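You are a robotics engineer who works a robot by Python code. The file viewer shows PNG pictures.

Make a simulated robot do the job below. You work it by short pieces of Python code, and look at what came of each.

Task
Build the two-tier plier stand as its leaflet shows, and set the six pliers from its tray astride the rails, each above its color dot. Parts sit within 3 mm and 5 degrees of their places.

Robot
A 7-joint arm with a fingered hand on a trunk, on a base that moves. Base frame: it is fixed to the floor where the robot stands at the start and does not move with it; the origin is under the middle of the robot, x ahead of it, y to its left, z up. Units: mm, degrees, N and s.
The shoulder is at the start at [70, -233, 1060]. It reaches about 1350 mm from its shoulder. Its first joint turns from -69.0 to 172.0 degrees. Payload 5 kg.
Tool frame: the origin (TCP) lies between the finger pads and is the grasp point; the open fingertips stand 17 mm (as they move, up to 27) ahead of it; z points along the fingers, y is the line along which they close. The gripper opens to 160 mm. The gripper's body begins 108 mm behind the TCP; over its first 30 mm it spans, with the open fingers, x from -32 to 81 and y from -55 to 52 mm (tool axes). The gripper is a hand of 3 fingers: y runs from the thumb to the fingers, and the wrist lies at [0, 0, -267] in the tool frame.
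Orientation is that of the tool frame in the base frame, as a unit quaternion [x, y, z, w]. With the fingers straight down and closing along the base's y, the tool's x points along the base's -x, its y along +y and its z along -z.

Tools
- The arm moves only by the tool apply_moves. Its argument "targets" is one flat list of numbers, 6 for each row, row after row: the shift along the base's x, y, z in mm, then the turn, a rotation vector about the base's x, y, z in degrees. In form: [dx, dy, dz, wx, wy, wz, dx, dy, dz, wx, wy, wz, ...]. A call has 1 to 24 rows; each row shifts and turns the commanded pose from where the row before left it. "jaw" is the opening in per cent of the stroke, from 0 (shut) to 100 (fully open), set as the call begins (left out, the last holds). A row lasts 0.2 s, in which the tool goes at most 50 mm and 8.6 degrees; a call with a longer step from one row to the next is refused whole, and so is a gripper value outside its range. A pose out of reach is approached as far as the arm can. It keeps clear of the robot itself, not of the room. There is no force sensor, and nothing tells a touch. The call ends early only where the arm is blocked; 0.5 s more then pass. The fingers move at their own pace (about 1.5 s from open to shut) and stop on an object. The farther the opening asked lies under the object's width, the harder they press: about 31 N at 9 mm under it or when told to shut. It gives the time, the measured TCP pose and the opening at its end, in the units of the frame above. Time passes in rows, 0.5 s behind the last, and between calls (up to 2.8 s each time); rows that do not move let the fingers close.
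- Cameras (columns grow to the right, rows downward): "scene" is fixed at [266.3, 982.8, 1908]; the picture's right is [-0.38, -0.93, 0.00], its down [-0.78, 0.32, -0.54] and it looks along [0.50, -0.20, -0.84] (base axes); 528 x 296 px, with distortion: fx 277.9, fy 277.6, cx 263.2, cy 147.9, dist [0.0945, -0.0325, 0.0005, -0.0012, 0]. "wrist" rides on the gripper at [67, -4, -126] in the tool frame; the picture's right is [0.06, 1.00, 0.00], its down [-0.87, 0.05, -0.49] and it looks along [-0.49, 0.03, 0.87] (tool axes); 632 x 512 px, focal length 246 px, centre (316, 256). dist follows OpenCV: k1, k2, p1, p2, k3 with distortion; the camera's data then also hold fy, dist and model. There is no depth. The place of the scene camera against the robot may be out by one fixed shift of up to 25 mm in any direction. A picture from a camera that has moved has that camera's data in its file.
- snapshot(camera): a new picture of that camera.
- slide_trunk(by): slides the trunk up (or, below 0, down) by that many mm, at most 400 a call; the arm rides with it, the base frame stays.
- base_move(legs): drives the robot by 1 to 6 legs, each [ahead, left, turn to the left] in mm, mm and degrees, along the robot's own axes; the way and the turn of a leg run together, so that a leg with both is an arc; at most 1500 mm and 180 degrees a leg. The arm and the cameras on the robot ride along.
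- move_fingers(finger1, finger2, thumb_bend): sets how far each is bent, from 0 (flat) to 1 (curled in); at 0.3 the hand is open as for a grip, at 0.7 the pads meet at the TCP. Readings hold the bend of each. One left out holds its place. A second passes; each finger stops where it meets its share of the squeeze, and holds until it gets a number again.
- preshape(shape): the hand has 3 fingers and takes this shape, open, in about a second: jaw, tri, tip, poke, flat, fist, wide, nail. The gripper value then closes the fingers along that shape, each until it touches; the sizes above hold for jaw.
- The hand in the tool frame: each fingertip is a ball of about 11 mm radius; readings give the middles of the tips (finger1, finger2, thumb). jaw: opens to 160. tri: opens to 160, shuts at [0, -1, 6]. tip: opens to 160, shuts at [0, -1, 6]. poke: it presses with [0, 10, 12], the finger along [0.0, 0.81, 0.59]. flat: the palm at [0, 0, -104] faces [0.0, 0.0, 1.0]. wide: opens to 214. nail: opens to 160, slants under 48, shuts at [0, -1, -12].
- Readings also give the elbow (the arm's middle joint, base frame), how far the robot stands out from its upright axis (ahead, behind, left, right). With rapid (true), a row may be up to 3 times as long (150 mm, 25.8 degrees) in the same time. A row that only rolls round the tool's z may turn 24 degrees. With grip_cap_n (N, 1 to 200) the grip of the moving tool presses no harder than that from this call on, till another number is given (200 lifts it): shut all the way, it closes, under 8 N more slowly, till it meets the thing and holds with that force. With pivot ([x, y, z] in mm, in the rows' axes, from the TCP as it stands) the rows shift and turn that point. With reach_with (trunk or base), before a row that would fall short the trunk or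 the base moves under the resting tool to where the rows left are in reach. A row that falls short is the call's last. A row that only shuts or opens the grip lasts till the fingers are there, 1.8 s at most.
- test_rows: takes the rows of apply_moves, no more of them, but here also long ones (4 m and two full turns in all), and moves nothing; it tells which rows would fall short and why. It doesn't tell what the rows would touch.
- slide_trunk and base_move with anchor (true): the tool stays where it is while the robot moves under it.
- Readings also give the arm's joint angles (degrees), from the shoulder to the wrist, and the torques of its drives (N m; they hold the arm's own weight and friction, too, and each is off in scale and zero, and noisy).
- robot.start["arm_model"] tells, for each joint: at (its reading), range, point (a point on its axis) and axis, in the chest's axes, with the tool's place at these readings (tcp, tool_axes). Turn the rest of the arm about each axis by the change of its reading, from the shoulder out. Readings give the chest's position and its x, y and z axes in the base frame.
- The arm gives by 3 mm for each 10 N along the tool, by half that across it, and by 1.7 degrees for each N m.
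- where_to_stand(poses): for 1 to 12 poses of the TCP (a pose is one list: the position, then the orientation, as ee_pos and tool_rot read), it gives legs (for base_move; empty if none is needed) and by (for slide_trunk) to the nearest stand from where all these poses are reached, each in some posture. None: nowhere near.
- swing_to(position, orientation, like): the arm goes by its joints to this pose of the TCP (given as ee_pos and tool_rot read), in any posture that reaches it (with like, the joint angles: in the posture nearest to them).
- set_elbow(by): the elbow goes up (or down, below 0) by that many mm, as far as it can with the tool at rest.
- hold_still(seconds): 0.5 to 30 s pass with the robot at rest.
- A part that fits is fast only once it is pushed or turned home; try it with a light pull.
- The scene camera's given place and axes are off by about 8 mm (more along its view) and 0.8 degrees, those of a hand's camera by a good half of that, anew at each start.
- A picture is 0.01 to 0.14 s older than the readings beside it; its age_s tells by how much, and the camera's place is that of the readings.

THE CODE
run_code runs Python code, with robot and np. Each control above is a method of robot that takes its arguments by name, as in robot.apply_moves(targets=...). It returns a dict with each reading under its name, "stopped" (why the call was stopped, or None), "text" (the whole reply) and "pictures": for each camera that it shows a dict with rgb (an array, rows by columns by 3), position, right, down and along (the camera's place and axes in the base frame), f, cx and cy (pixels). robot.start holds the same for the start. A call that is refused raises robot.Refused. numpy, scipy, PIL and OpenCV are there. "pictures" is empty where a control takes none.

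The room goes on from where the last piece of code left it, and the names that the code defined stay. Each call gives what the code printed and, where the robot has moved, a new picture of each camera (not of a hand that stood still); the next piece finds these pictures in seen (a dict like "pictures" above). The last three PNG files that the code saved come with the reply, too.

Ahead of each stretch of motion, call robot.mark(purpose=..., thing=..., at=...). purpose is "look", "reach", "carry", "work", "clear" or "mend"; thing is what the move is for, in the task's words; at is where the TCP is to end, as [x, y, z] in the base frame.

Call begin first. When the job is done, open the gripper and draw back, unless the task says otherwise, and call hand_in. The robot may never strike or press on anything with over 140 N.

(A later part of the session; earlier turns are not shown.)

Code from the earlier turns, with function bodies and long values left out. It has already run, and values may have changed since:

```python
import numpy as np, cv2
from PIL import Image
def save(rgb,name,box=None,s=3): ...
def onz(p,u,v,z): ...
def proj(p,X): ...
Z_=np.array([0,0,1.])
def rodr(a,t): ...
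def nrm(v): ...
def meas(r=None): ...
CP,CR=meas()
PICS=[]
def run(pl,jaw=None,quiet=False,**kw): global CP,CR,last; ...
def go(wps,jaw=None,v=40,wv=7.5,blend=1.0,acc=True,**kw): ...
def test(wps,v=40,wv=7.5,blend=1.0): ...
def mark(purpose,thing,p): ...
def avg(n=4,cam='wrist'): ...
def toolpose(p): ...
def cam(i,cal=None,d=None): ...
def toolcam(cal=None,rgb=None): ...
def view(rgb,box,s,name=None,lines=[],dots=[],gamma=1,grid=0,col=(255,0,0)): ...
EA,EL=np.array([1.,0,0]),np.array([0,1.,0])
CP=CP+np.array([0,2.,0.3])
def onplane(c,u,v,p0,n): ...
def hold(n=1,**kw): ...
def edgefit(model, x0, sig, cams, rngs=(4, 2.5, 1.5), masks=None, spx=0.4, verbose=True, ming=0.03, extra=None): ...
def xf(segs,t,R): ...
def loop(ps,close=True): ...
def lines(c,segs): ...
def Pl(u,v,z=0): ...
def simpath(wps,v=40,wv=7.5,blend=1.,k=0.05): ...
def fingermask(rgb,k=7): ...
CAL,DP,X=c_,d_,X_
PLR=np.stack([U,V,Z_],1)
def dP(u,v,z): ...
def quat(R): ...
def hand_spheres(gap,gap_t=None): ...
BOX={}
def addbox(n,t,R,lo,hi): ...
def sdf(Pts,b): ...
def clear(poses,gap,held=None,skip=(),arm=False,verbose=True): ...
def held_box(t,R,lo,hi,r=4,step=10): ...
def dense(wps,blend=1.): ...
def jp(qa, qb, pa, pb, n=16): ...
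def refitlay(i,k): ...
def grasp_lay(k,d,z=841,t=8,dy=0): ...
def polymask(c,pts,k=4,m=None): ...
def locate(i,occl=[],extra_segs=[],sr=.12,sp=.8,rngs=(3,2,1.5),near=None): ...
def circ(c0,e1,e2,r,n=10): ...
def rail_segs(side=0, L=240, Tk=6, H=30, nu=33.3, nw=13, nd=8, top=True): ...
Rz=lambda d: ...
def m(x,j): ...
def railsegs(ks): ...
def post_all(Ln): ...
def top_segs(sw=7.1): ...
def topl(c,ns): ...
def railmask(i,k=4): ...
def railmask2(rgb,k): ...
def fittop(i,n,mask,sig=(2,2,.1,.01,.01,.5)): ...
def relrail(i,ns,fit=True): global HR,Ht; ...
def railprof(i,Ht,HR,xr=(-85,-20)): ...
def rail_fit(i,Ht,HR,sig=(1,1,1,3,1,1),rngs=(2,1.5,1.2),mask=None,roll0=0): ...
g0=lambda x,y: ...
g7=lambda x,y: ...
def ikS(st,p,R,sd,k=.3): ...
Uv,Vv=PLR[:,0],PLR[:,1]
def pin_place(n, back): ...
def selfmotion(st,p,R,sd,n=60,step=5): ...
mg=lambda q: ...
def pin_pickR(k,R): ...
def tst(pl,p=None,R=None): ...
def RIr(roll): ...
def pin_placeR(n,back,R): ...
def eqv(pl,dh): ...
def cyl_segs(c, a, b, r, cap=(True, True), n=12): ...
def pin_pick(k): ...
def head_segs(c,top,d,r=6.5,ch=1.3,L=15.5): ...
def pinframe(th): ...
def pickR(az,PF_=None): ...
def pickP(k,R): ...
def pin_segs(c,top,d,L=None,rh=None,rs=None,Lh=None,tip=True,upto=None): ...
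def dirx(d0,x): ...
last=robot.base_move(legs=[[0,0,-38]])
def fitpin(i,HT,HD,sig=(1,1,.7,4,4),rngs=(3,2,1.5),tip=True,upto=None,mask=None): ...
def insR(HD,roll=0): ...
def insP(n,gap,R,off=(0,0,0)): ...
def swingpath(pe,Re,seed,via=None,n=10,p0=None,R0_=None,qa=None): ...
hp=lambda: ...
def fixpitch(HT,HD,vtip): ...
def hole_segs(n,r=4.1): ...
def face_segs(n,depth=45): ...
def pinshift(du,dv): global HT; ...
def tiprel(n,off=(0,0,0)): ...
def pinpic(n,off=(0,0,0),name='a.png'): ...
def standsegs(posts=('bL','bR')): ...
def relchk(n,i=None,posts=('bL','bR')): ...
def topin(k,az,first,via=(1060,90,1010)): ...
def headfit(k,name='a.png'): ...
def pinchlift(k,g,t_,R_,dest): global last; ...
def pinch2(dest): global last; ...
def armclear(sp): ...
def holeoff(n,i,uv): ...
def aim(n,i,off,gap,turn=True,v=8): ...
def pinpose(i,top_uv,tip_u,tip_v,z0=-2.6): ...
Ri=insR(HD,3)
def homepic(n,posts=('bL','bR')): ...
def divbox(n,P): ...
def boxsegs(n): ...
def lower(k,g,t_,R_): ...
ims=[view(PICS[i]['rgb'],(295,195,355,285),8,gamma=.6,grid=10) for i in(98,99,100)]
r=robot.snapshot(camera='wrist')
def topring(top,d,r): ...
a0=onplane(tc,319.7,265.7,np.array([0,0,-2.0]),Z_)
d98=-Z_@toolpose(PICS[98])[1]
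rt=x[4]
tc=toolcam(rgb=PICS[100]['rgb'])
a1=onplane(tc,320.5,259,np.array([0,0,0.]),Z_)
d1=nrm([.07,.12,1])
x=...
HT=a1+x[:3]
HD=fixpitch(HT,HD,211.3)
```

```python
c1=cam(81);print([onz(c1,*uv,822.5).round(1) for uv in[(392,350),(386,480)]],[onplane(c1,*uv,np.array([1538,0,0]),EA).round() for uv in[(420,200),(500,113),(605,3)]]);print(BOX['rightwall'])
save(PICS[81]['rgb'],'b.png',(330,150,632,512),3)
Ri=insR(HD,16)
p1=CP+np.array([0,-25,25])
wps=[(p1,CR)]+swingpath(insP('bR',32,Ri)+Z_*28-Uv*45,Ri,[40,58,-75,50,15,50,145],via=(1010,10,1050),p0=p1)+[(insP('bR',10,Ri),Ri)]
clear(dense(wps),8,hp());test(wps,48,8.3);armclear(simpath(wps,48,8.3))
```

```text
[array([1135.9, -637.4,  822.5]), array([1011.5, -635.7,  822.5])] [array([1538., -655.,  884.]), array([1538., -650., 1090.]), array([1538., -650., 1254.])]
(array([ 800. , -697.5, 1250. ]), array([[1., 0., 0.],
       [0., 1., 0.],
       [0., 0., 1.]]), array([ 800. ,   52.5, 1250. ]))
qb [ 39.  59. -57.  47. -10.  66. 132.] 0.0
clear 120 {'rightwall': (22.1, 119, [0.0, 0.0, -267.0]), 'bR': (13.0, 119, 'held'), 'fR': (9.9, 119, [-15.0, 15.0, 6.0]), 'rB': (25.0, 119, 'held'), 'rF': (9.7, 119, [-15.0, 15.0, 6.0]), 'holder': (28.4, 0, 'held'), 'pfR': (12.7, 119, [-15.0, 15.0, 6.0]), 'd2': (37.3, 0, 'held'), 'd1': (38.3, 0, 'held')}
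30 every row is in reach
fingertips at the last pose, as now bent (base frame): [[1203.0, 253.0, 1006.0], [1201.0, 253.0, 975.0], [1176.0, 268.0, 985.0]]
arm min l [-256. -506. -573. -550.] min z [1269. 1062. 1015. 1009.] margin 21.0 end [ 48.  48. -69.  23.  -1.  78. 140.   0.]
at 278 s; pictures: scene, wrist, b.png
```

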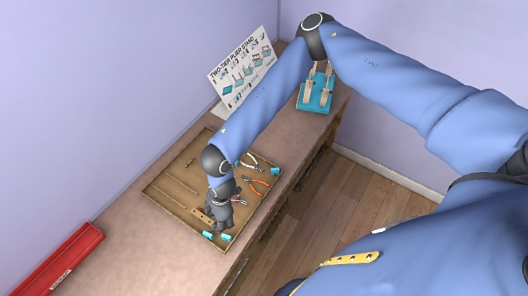

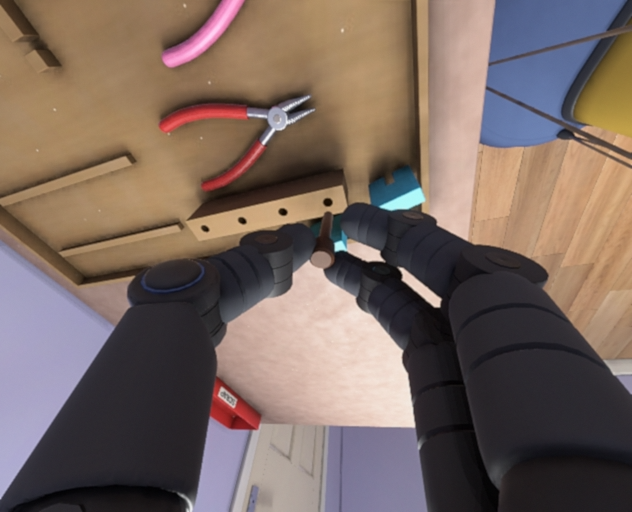

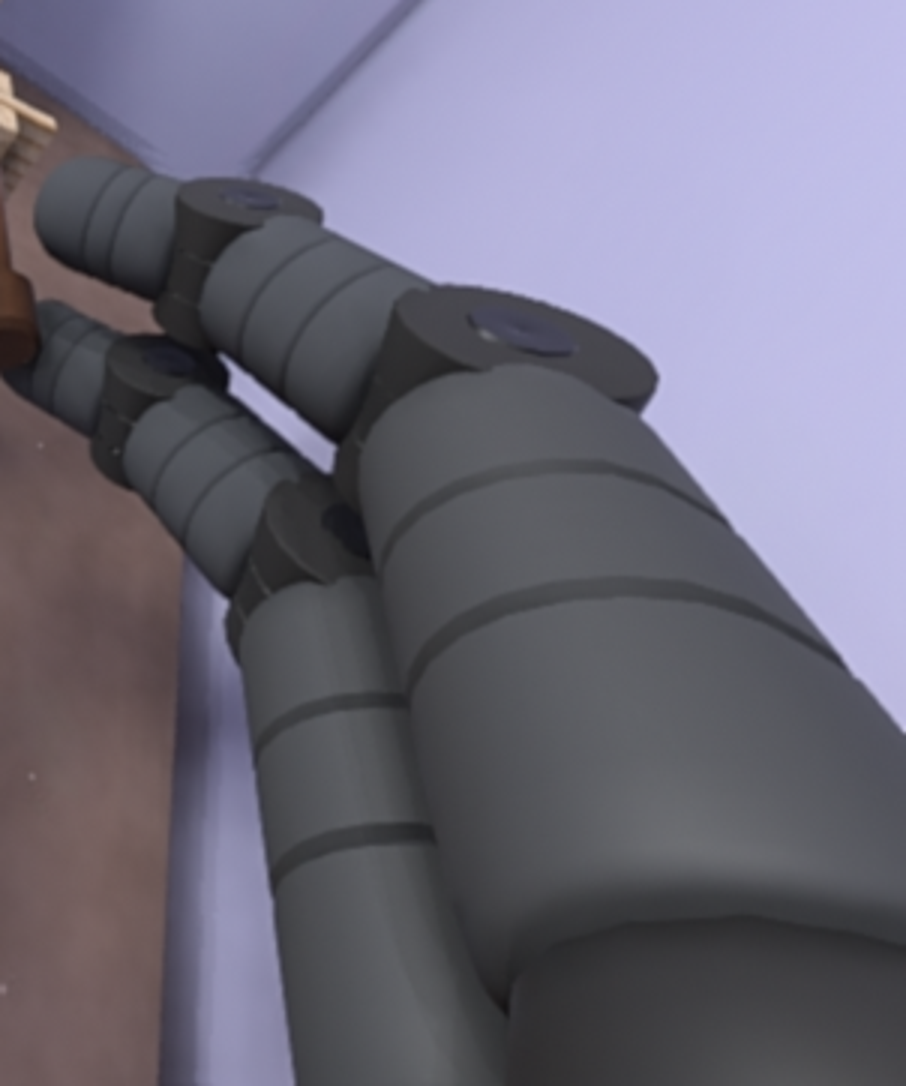

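```python
mark('carry','a pin',insP('bR',-43,Ri))
wps[-1]=(insP('bR',10,Ri)+Z_*1.5,Ri)
go(wps,v=48,wv=8.3)
off=np.array([0,0,0.]);pinpic('bR',off);relchk('bR',posts=('bL',))
```

```text
t 283.7 pos [1035.13 -250.86 1043.6 ] err [ 1.51 -3.42 -0.98] rot err [ 0.23 -0.04  0.45] gap 22.5 q [47.9, 73.3, -81.1, 78.8, -0.7, 56.4, 119.5] stopped None
t 286.3 pos [1118.19 -462.94  989.4 ] err [-2.12 -2.45  0.4 ] rot err [0.14 0.01 0.2 ] gap 22.5 q [47.7, 49.9, -69.8, 28.3, 4.1, 75.3, 144.5] stopped None
pic 101
tip rel [  1.4  -12.81   1.93] tips [[15.6, 22.0, 5.1], [-15.0, 13.8, 7.4], [-0.2, -13.0, 7.2]] tq [39.52, 30.4, 8.9, -0.1, 2.7, 0.3, 0.01]
fit [ 1.61 -1.06 -1.82  0.36  0.15  0.24] sd [0.12 0.14 0.11 0.05 0.06 0.03] n 205 med 0.11
101 tip vs nominal hole [  2.44 -11.59  -0.2 ] post shift [ 0.28 -2.16]
at 286 s; pictures: scene, wrist, a.png
```

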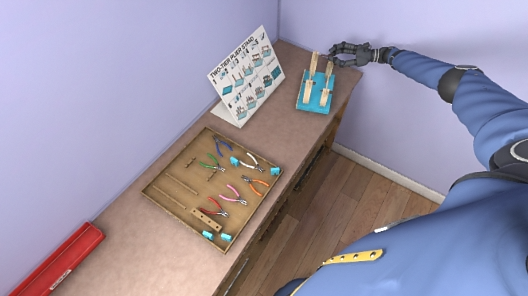

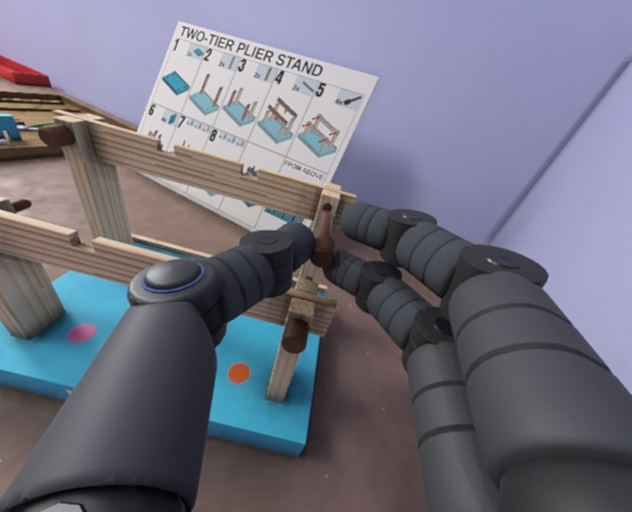

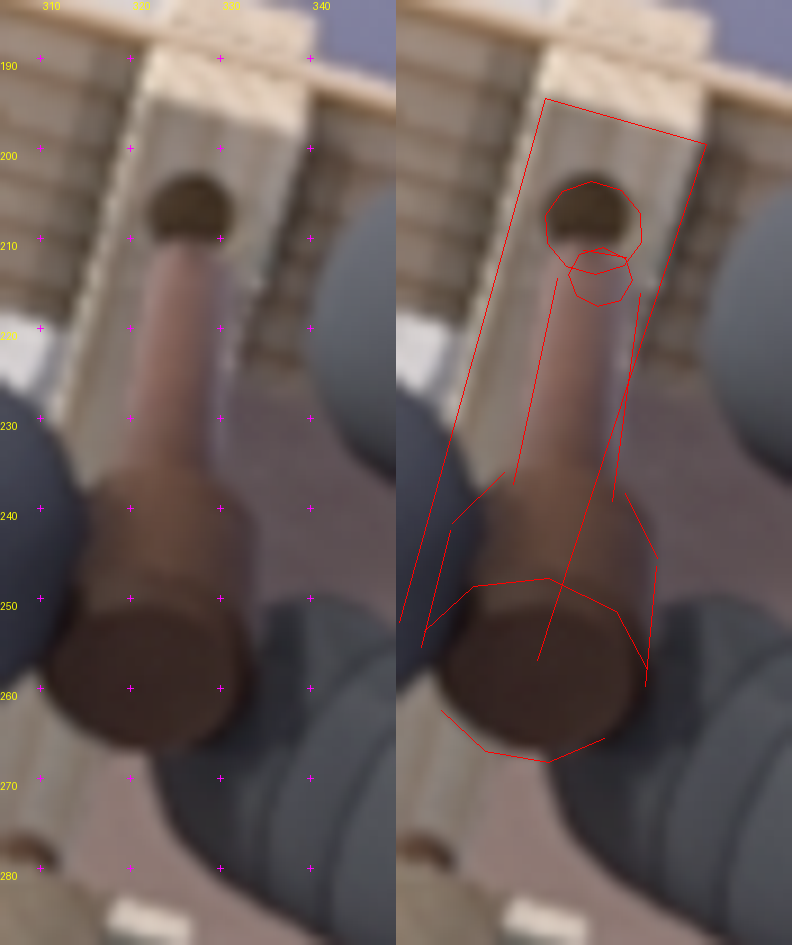

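```python
HT,HD=pinpose(101,(321.2,258.6),326.6,210,-2.4)
DP[101]=DP[101]*.5
off=holeoff('bR',101,(326.8,207.6))
aim('bR',101,off,5)
pinpic('bR',off,'b.png');relchk('bR',posts=('bL',))
```

```text
fit [-0.31  0.22 -0.14] sd [0.14 0.16 0.3 ] n 23 med 0.54
top [-4.19  2.11 -2.4 ] dir [0.09 0.08 0.99] tip [ 1.01  6.78 55.18]
hole off [-0.18  0.    0.23]
move [-2.69  7.2  -1.06] turn [-0.05  0.   -2.13]
t 287.2 pos [1123.73 -456.67  989.4 ] err [-2.47 -1.14  1.46] rot err [ 0.32 -0.04  0.24] gap 22.5 q [45.9, 51.9, -67.9, 33.9, 4.4, 70.3, 144.8] stopped None
pic 102
tip rel [-1.81 -5.51  2.34] tips [[15.6, 22.0, 5.1], [-15.0, 13.8, 7.4], [-0.2, -13.0, 7.2]] tq [37.35, 31.62, 10.51, 0.3, 2.89, 0.38, 0.18]
fit [ 1.28 -1.18 -0.65  0.36  0.13  0.33] sd [0.11 0.14 0.1  0.05 0.05 0.03] n 216 med 0.11
102 tip vs nominal hole [-0.45 -4.83  2.48] post shift [ 0.1 -2. ]
at 287 s; pictures: scene, wrist, a.png, b.png
```

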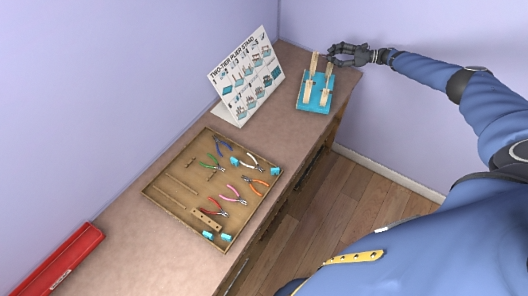

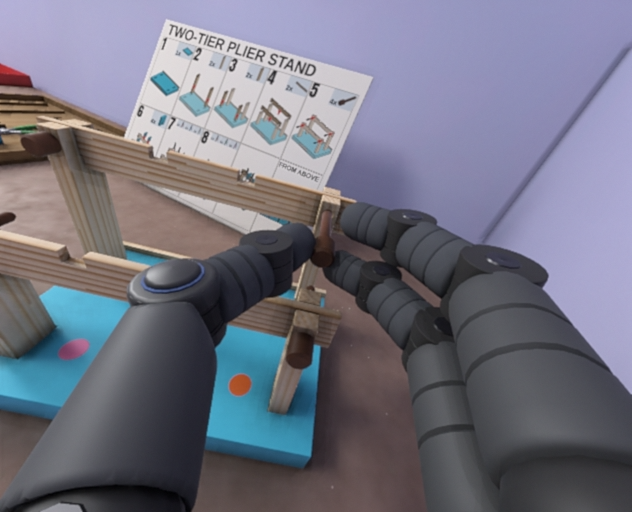

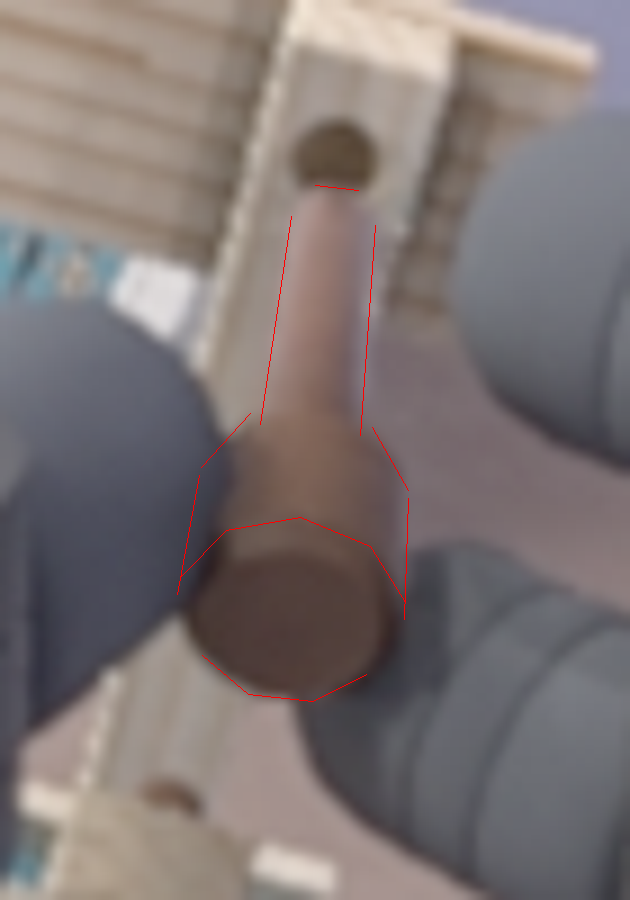

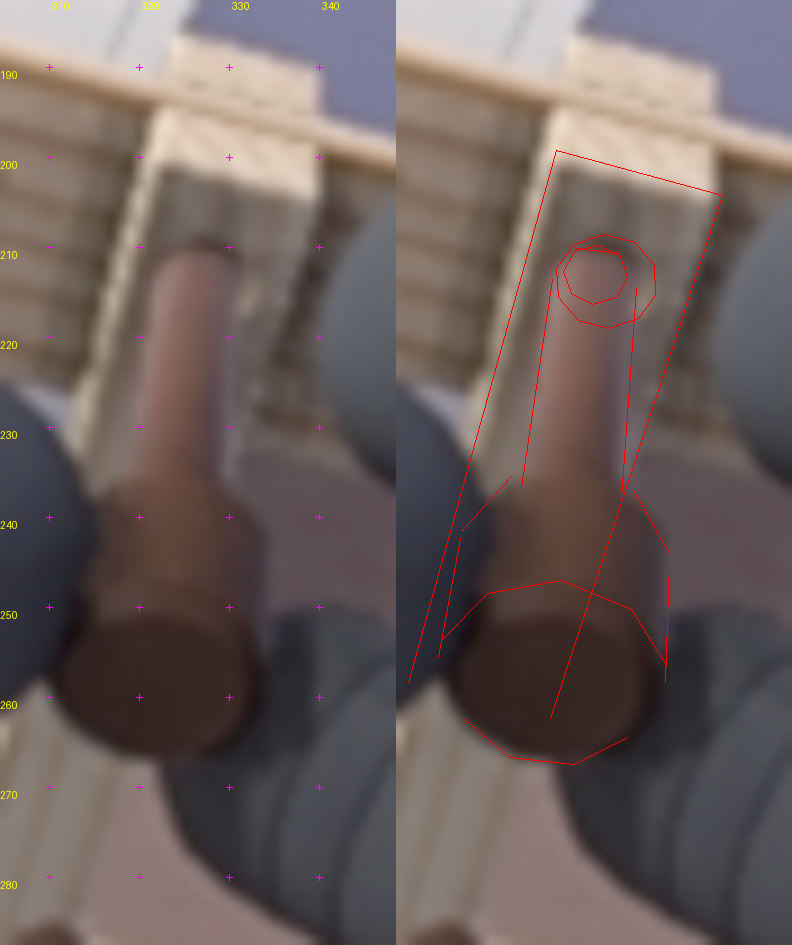

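```python
mark('work','a pin',CP+Vv*48)
t_,R_=meas();los=nrm(R_@(HT+HD*58-toolcam()['position']));print(los@PLR)
b_=CP+los*4.2/(los@Vv)+Uv*.5-Z_*.3
run([((CP+b_)/2,CR),(b_,CR)]+[(b_+Vv*s_,CR) for s_ in(2,5,9,13,17,20)])
pinpic('bR',off);relchk('bR',posts=('bL',))
```

```text
[ 0.07  0.91 -0.41]
t 289.2 pos [1147.54 -450.5   987.  ] err [-1.73 -2.32  1.26] rot err [0.42 0.06 0.48] gap 22.5 q [47.3, 50.0, -68.7, 32.1, 3.5, 70.0, 144.2] stopped None
pic 103
tip rel [ 0.13 19.   -0.12] tips [[15.6, 22.0, 5.1], [-15.0, 13.8, 7.4], [-0.2, -13.0, 7.2]] tq [38.44, 30.64, 10.43, 0.69, 2.6, 0.2, 0.23]
fit [ 0.84 -1.58 -0.63  0.38  0.    0.28] sd [0.1  0.12 0.07 0.04 0.04 0.02] n 218 med 0.12
103 tip vs nominal hole [ 1.64 18.88 -0.31] post shift [ 1.24 -1.64]
at 289 s; pictures: scene, wrist, a.png
```

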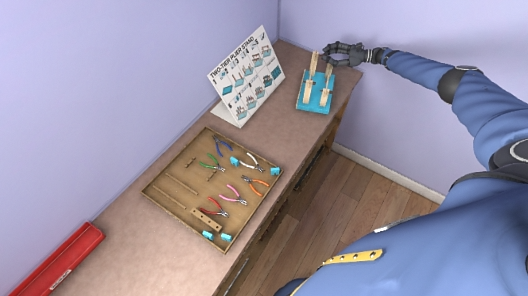

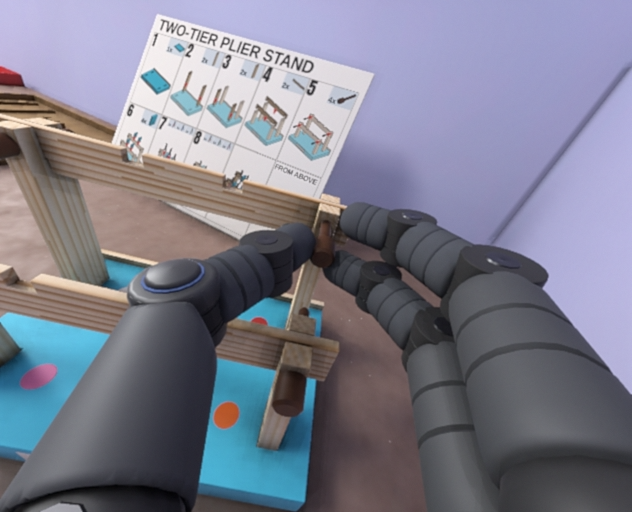

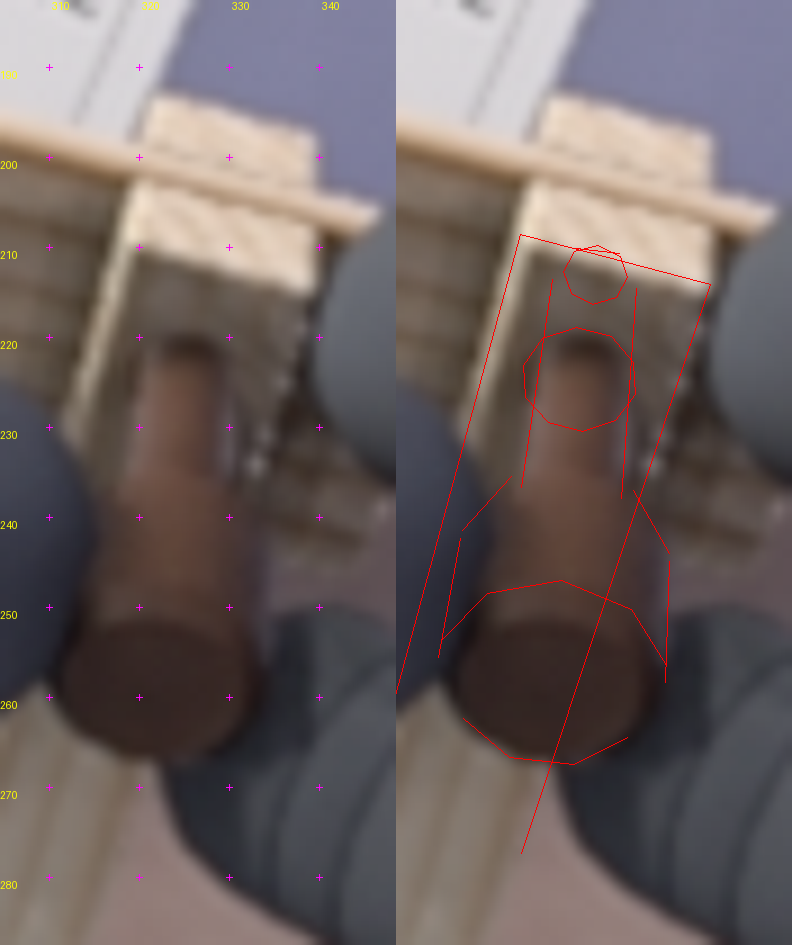

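```python
b_=CP.copy()
run([(b_+dP(-.8*s_/27,s_,.5*s_/27),CR) for s_ in(4,10,16,21,24,26,27.5)])
pinpic('bR',off);relchk('bR',posts=('bL',))
```

```text
t 291.0 pos [1172.25 -440.58  987.3 ] err [-2.65 -2.39  1.05] rot err [ 0.32 -0.04  0.24] gap 21.3 q [48.4, 48.6, -69.3, 31.8, 2.7, 68.7, 143.6] stopped None
pic 104
tip rel [-0.68 45.6   0.24] tips [[15.6, 22.0, 5.1], [-15.8, 3.7, 4.5], [-0.1, -11.6, 4.6]] tq [40.99, 25.18, 10.87, 2.02, 2.89, 0.48, 0.15]
fit [-1.56 -2.68 -2.68  0.89  0.46 -0.58] sd [0.26 0.12 0.12 0.04 0.1  0.04] n 153 med 0.12
104 tip vs nominal hole [ 1.13 43.24 -2.42] post shift [-1.38  0.35]
at 291 s; pictures: scene, wrist, a.png
```

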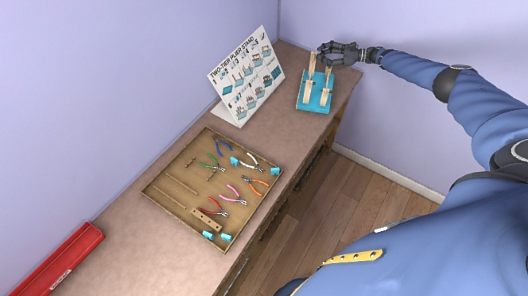

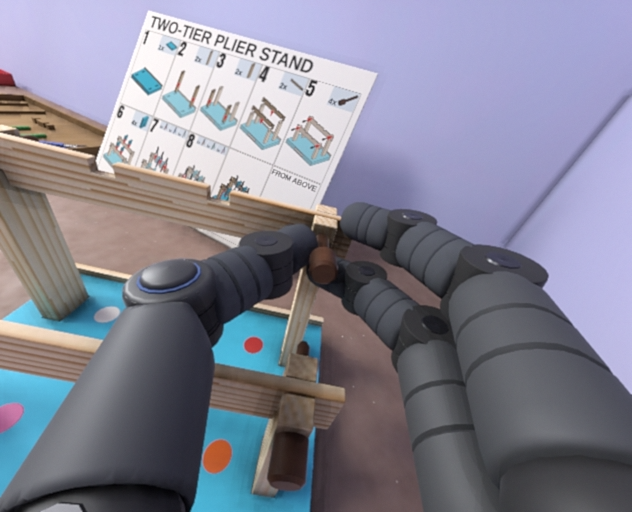

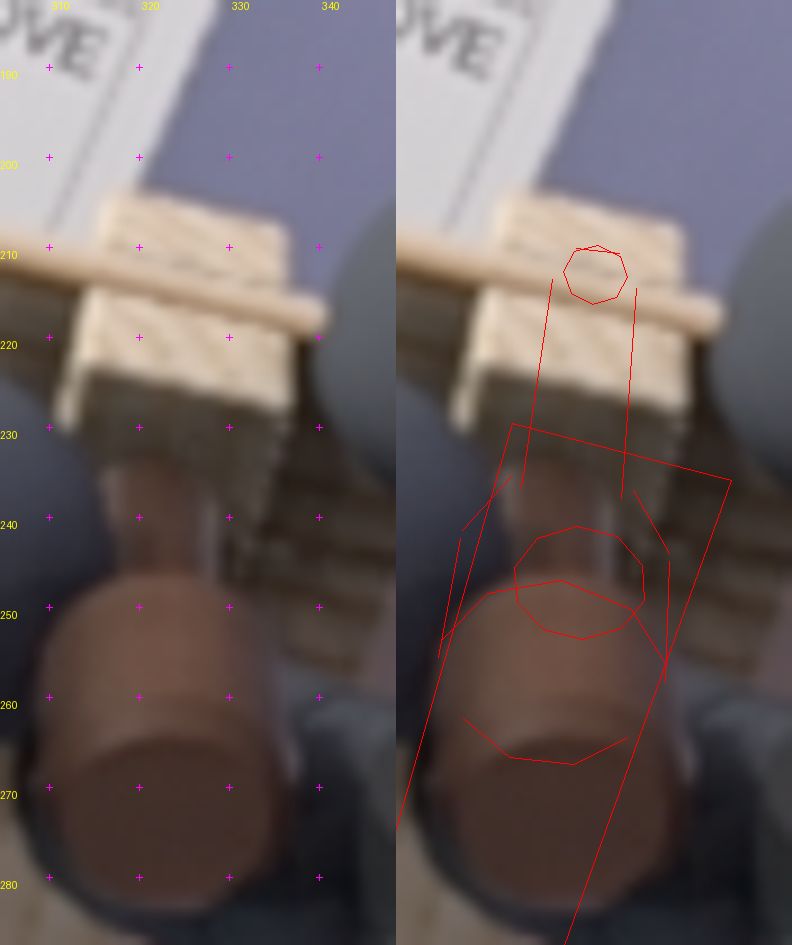

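```python
def allsegs():
    s_=standsegs(('bL','bR','fR'))+[(Pl(a,-45,106),Pl(b,-45,106)) for a,b in((-90,-42),(-25,25),(42,90),(107,120))]
    s_+=[(Pl(130,-80,0),Pl(130,80,0)),(Pl(-130,80,0),Pl(130,80,0))]
    for u in(-100,100):
        for v in(-42,42): s_+=loop([Pl(u-7,v-15,0),Pl(u+7,v-15,0),Pl(u+7,v+15,0),Pl(u-7,v+15,0)])
    return s_
for i,nm in((103,'a.png'),(104,'b.png')):
    c_=cam(i,d=np.zeros(6));view(c_['rgb'],(0,100,400,512),2.8,nm,lines=lines(c_,allsegs()),gamma=.8)
print(last['joint torques'],last['fingertips'])
```

```text
[40.99, 25.18, 10.87, 2.02, 2.89, 0.48, 0.15] [[15.6, 22.0, 5.1], [-15.8, 3.7, 4.5], [-0.1, -11.6, 4.6]]
at 291 s; pictures: a.png, b.png
```

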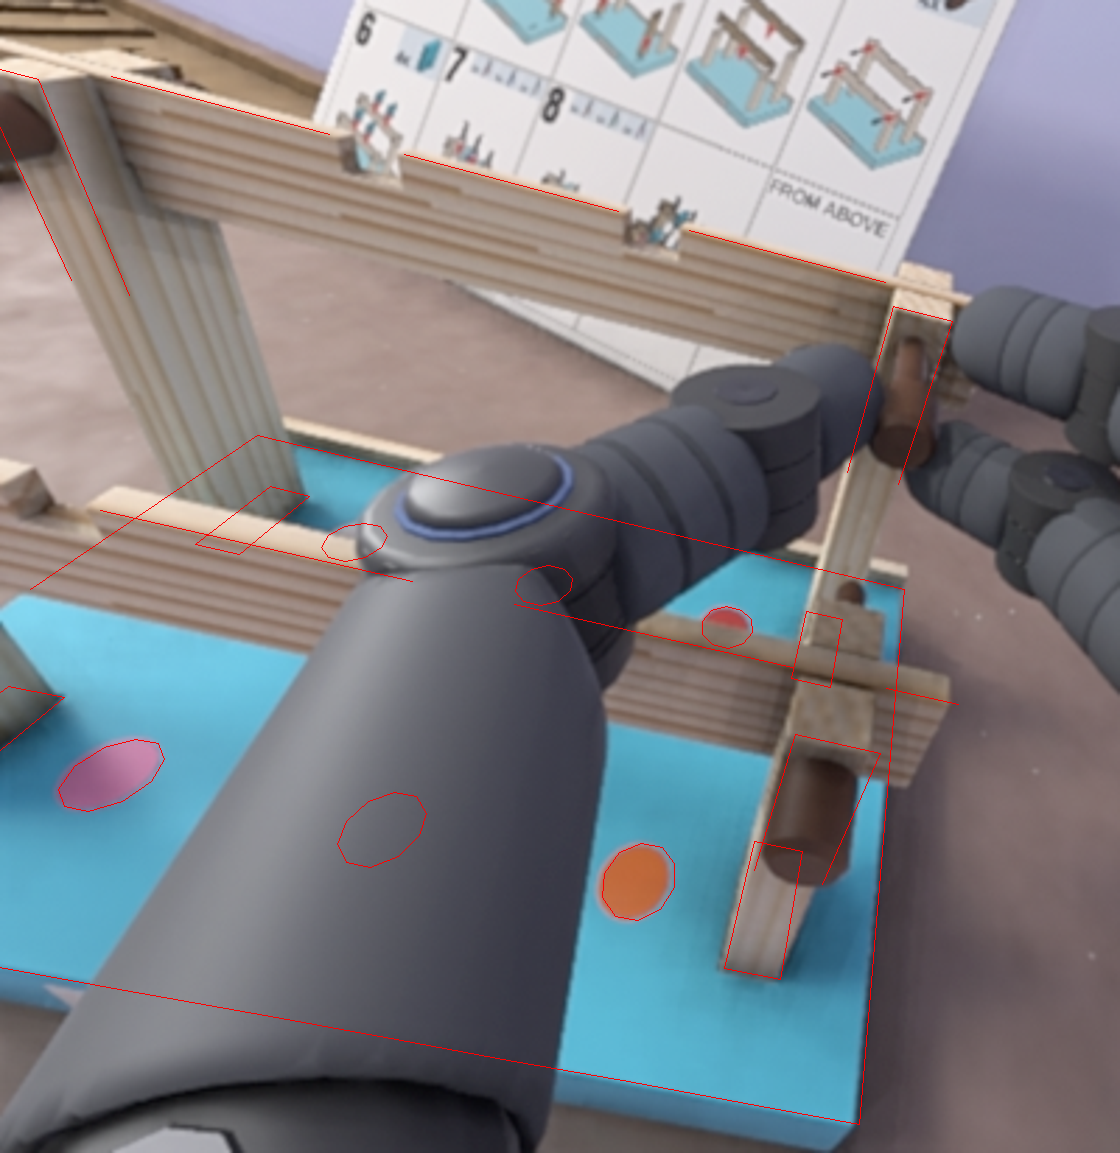

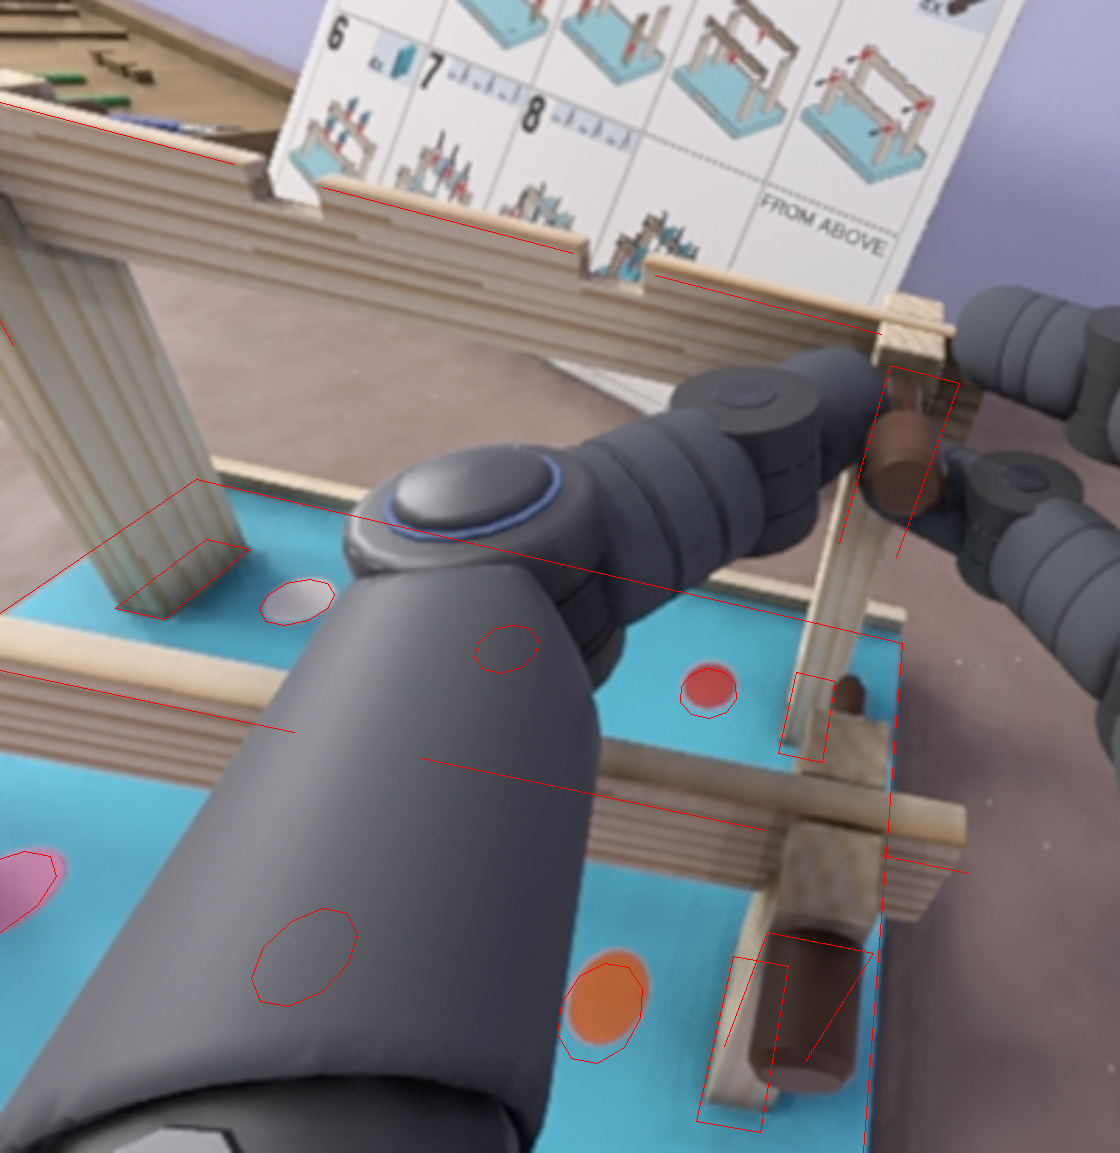

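```python
mark('mend','the pin',CP-Vv*11)
b_=CP.copy()
run([(b_-Vv*s_,CR) for s_ in(1.5,3,4.5,6,7.5,9,10,11)])
p_=avg();i_=len(PICS)-1;c_=cam(i_,d=np.zeros(6));view(c_['rgb'],(0,100,400,512),2.8,'b.png',lines=lines(c_,allsegs()),gamma=.8)
view(c_['rgb'],(290,190,360,300),9,'a.png',gamma=.6,grid=10)
print(last['joint torques'],last['fingertips']);relchk('bR',posts=())
```

```text
t 293.1 pos [1161.23 -442.81  987.8 ] err [-3.31 -0.93  1.55] rot err [ 0.41 -0.04  0.31] gap 22.0 q [47.7, 49.5, -68.7, 32.7, 2.6, 68.8, 143.4] stopped None
pic 105
[39.21, 29.91, 10.89, 1.18, 3.08, 0.35, 0.13] [[15.6, 22.0, 5.1], [-14.6, 5.1, 5.0], [-0.1, -11.6, 4.6]]
fit [-1.17 -0.77  0.03  0.14  0.23 -0.69] sd [0.29 0.18 0.32 0.08 0.1  0.04] n 78 med 0.12
105 tip vs nominal hole [-1.25 32.87  0.84] post shift [-2.94 -1.65]
at 293 s; pictures: scene, wrist, b.png, a.png
```

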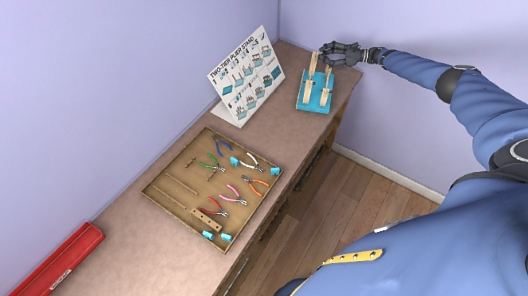

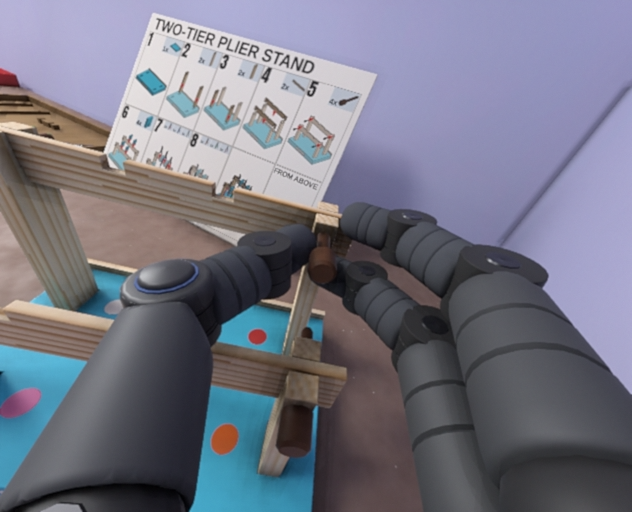

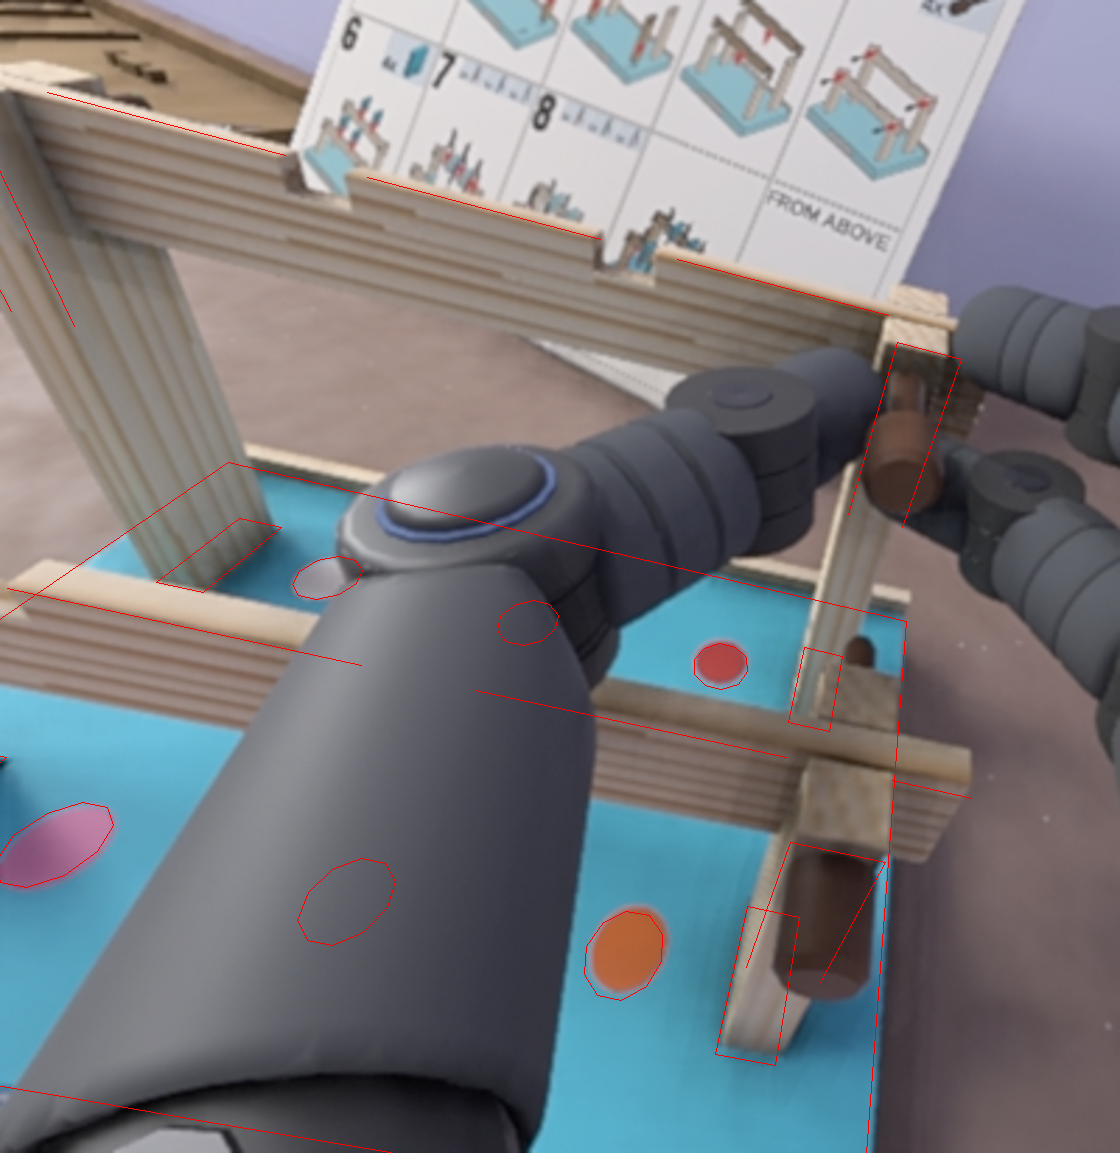

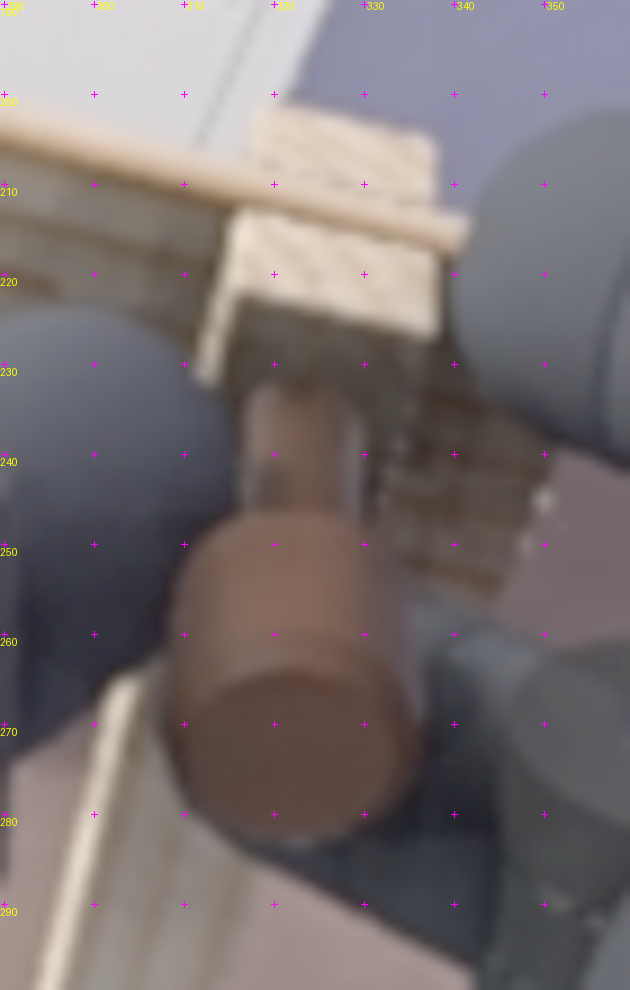

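```python
hold(1,jaw=15)
go([(CP-Vv*18+Uv*1.5+Z_*1.0,CR)],v=10)
p_=avg();i_=len(PICS)-1;c_=cam(i_,d=np.zeros(6));view(c_['rgb'],(0,100,400,512),2.8,'b.png',lines=lines(c_,allsegs()),gamma=.8)
view(c_['rgb'],(290,190,360,300),9,'a.png',gamma=.6,grid=10)
print(last['joint torques'],last['fingertips']);relchk('bR',posts=())
```

```text
t 293.9 pos [1160.84 -443.03  987.9 ] err [-3.7  -1.15  1.65] rot err [ 0.41 -0.04  0.31] gap 24.1 q [47.7, 49.5, -68.7, 32.7, 2.6, 68.8, 143.4] stopped None
t 295.3 pos [1146.96 -448.52  988.7 ] err [-1.12  0.81  1.45] rot err [0.49 0.04 0.41] gap 24.0 q [47.1, 50.4, -68.2, 32.8, 2.3, 69.7, 143.2] stopped None
pic 106
[38.81, 30.12, 10.59, 0.83, 2.84, 0.33, 0.1] [[15.1, 22.1, 6.4], [-14.9, 22.8, 6.0], [0.0, -24.5, 4.9]]
fit [ 0.98  1.33 -1.76  0.26  0.09  0.59] sd [0.37 0.33 0.47 0.13 0.15 0.05] n 70 med 0.68
106 tip vs nominal hole [-2.45 19.43 -0.33] post shift [-3.21  0.03]
at 295 s; pictures: scene, wrist, b.png, a.png
```

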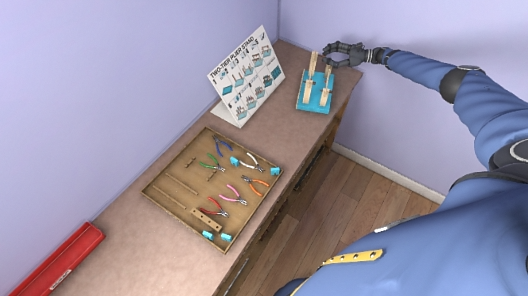

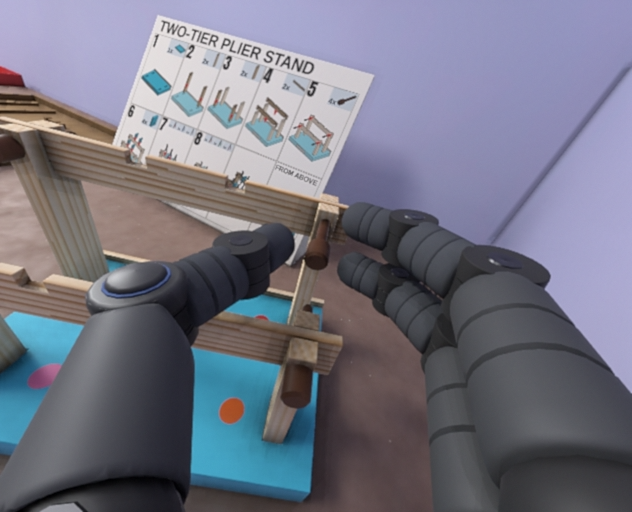

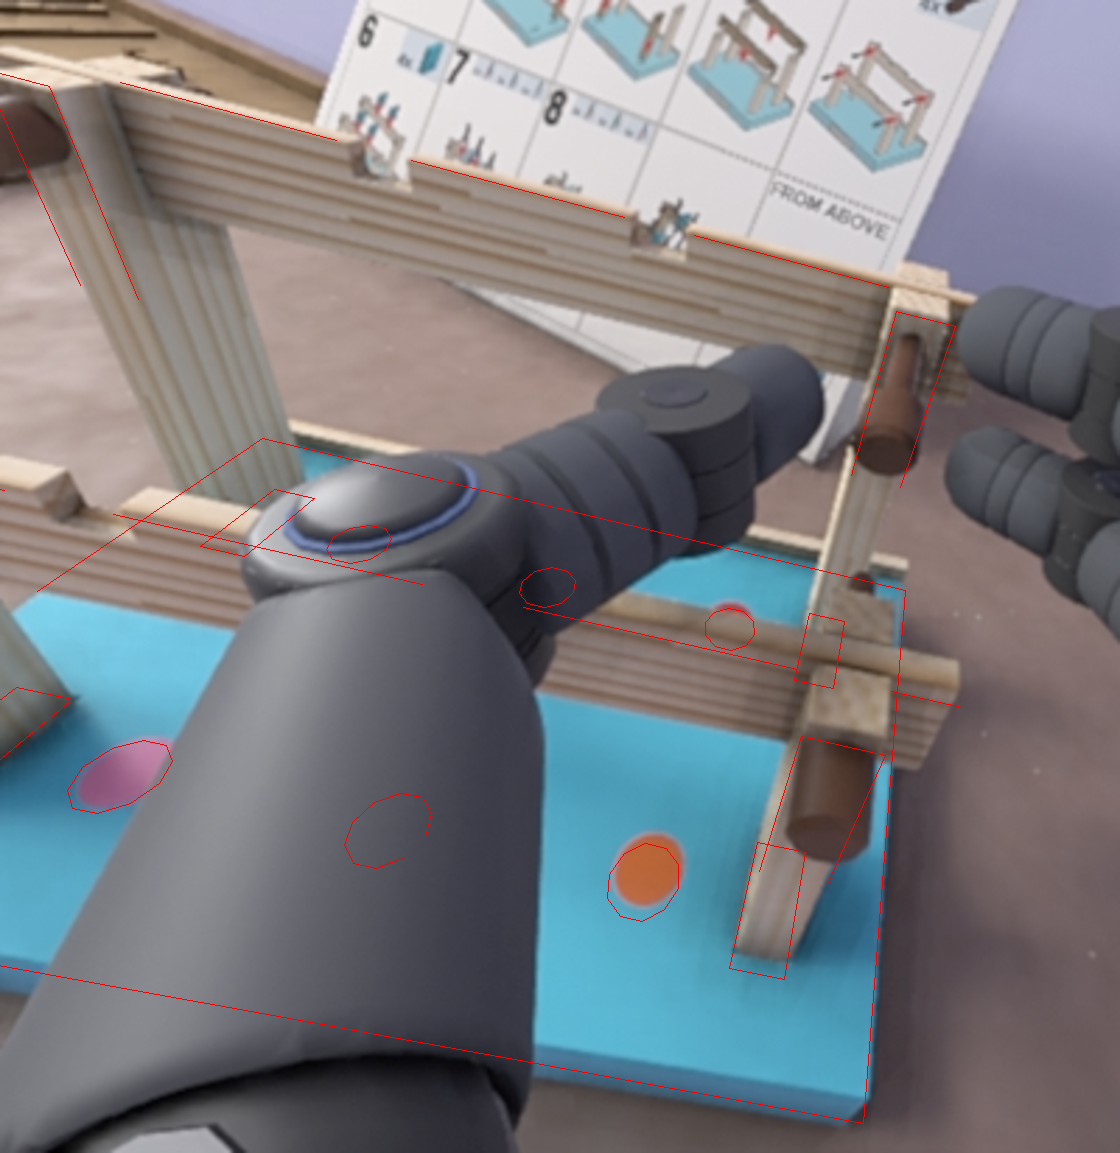

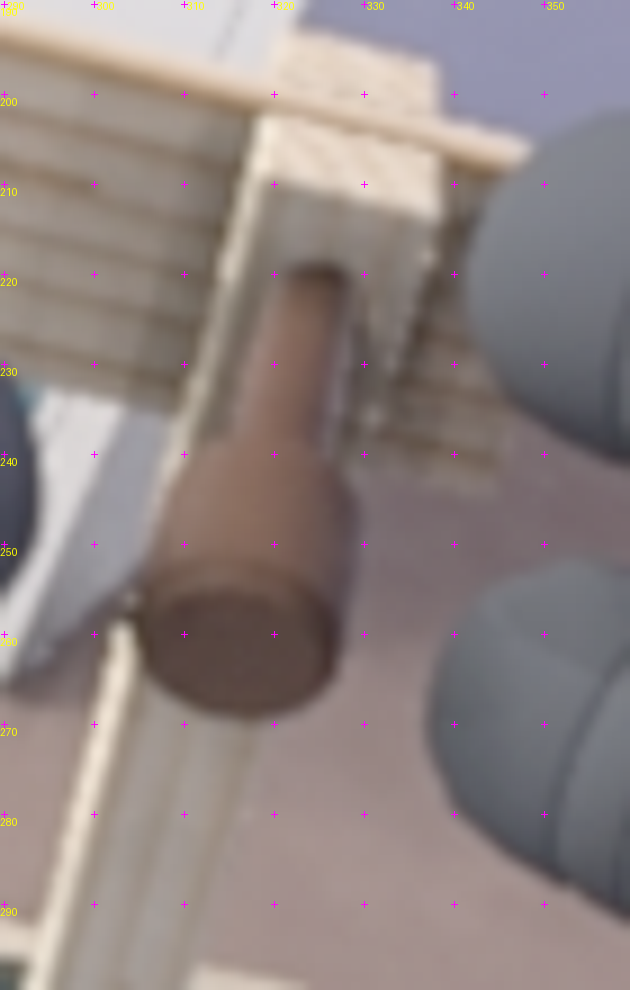

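```python
def platesegs0():
    s_=[((a,-80,0),(a+26,-80,0)) for a in range(-130,130,26)]+[((130,v,0),(130,v+20,0)) for v in range(-80,80,20)]
    for u in(-66.1,0,66.1):
        for v in(-42,42): s_+=circ((u,v,0),(1,0,0),(0,1,0),8.8,10)
    return s_
def fitplate(i,d,x0=(0,0,0),segs=None,sig=(5,5,2),rngs=(5,3,2,1.5)):
    c_=cam(i,d=d);segs=platesegs0() if segs is None else segs
    x=edgefit(lambda x,j:xf(segs,Pl(x[0],x[1],0),PLR@rodr(Z_,np.radians(x[2]))),x0,sig,[c_],rngs,masks=[fingermask(c_['rgb'])]);return x
dm=np.mean([DP[i] for i in(101,102,103)],0)
for i in(102,103,105,106): x=fitplate(i,dm,(0,0,0) if i<104 else (0,2,.8))
c_=cam(106,d=dm)
view(c_['rgb'],(0,100,400,512),2.8,'b.png',lines=lines(c_,xf(platesegs0(),Pl(x[0],x[1],0),PLR@rodr(Z_,np.radians(x[2])))),dots=[edgefit.E[0][:,1:]],gamma=.8)
a,b=[cv2.cvtColor(PICS[i]['rgb'],cv2.COLOR_RGB2GRAY).astype(np.float32) for i in(103,106)]
for nm,(x0,y0,x1,y1) in dict(leaf=(150,20,370,130),wall=(520,60,630,200),tray=(0,60,100,115)).items(): print(nm,cv2.phaseCorrelate(a[y0:y1,x0:x1],b[y0:y1,x0:x1],cv2.createHanningWindow((x1-x0,y1-y0),cv2.CV_32F)))
print(proj(cam(103,d=dm),[1400,-200,1000]),proj(cam(106,d=dm),[1400,-200,1000]))
```

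```text
fit [-0.12 -0.09 -0.07] sd [0.06 0.03 0.02] n 122 med 0.13
fit [-0.5   0.12 -0.02] sd [0.05 0.03 0.02] n 124 med 0.22
fit [0.72 0.53 1.03] sd [0.05 0.06 0.04] n 118 med 0.25
fit [0.02 2.47 1.01] sd [0.05 0.04 0.03] n 137 med 0.22
leaf ((1.1367627594106864, 1.1127428898413356), 0.9359045540844952)
wall ((-0.10316992857511309, 0.13283998547635179), 0.639834608634313)
tray ((0.40214429048770484, 0.6099866354877115), 0.8510096677144369)
[[240.97 105.17]] [[241.76 106.4 ]]
at 295 s; pictures: b.png
```

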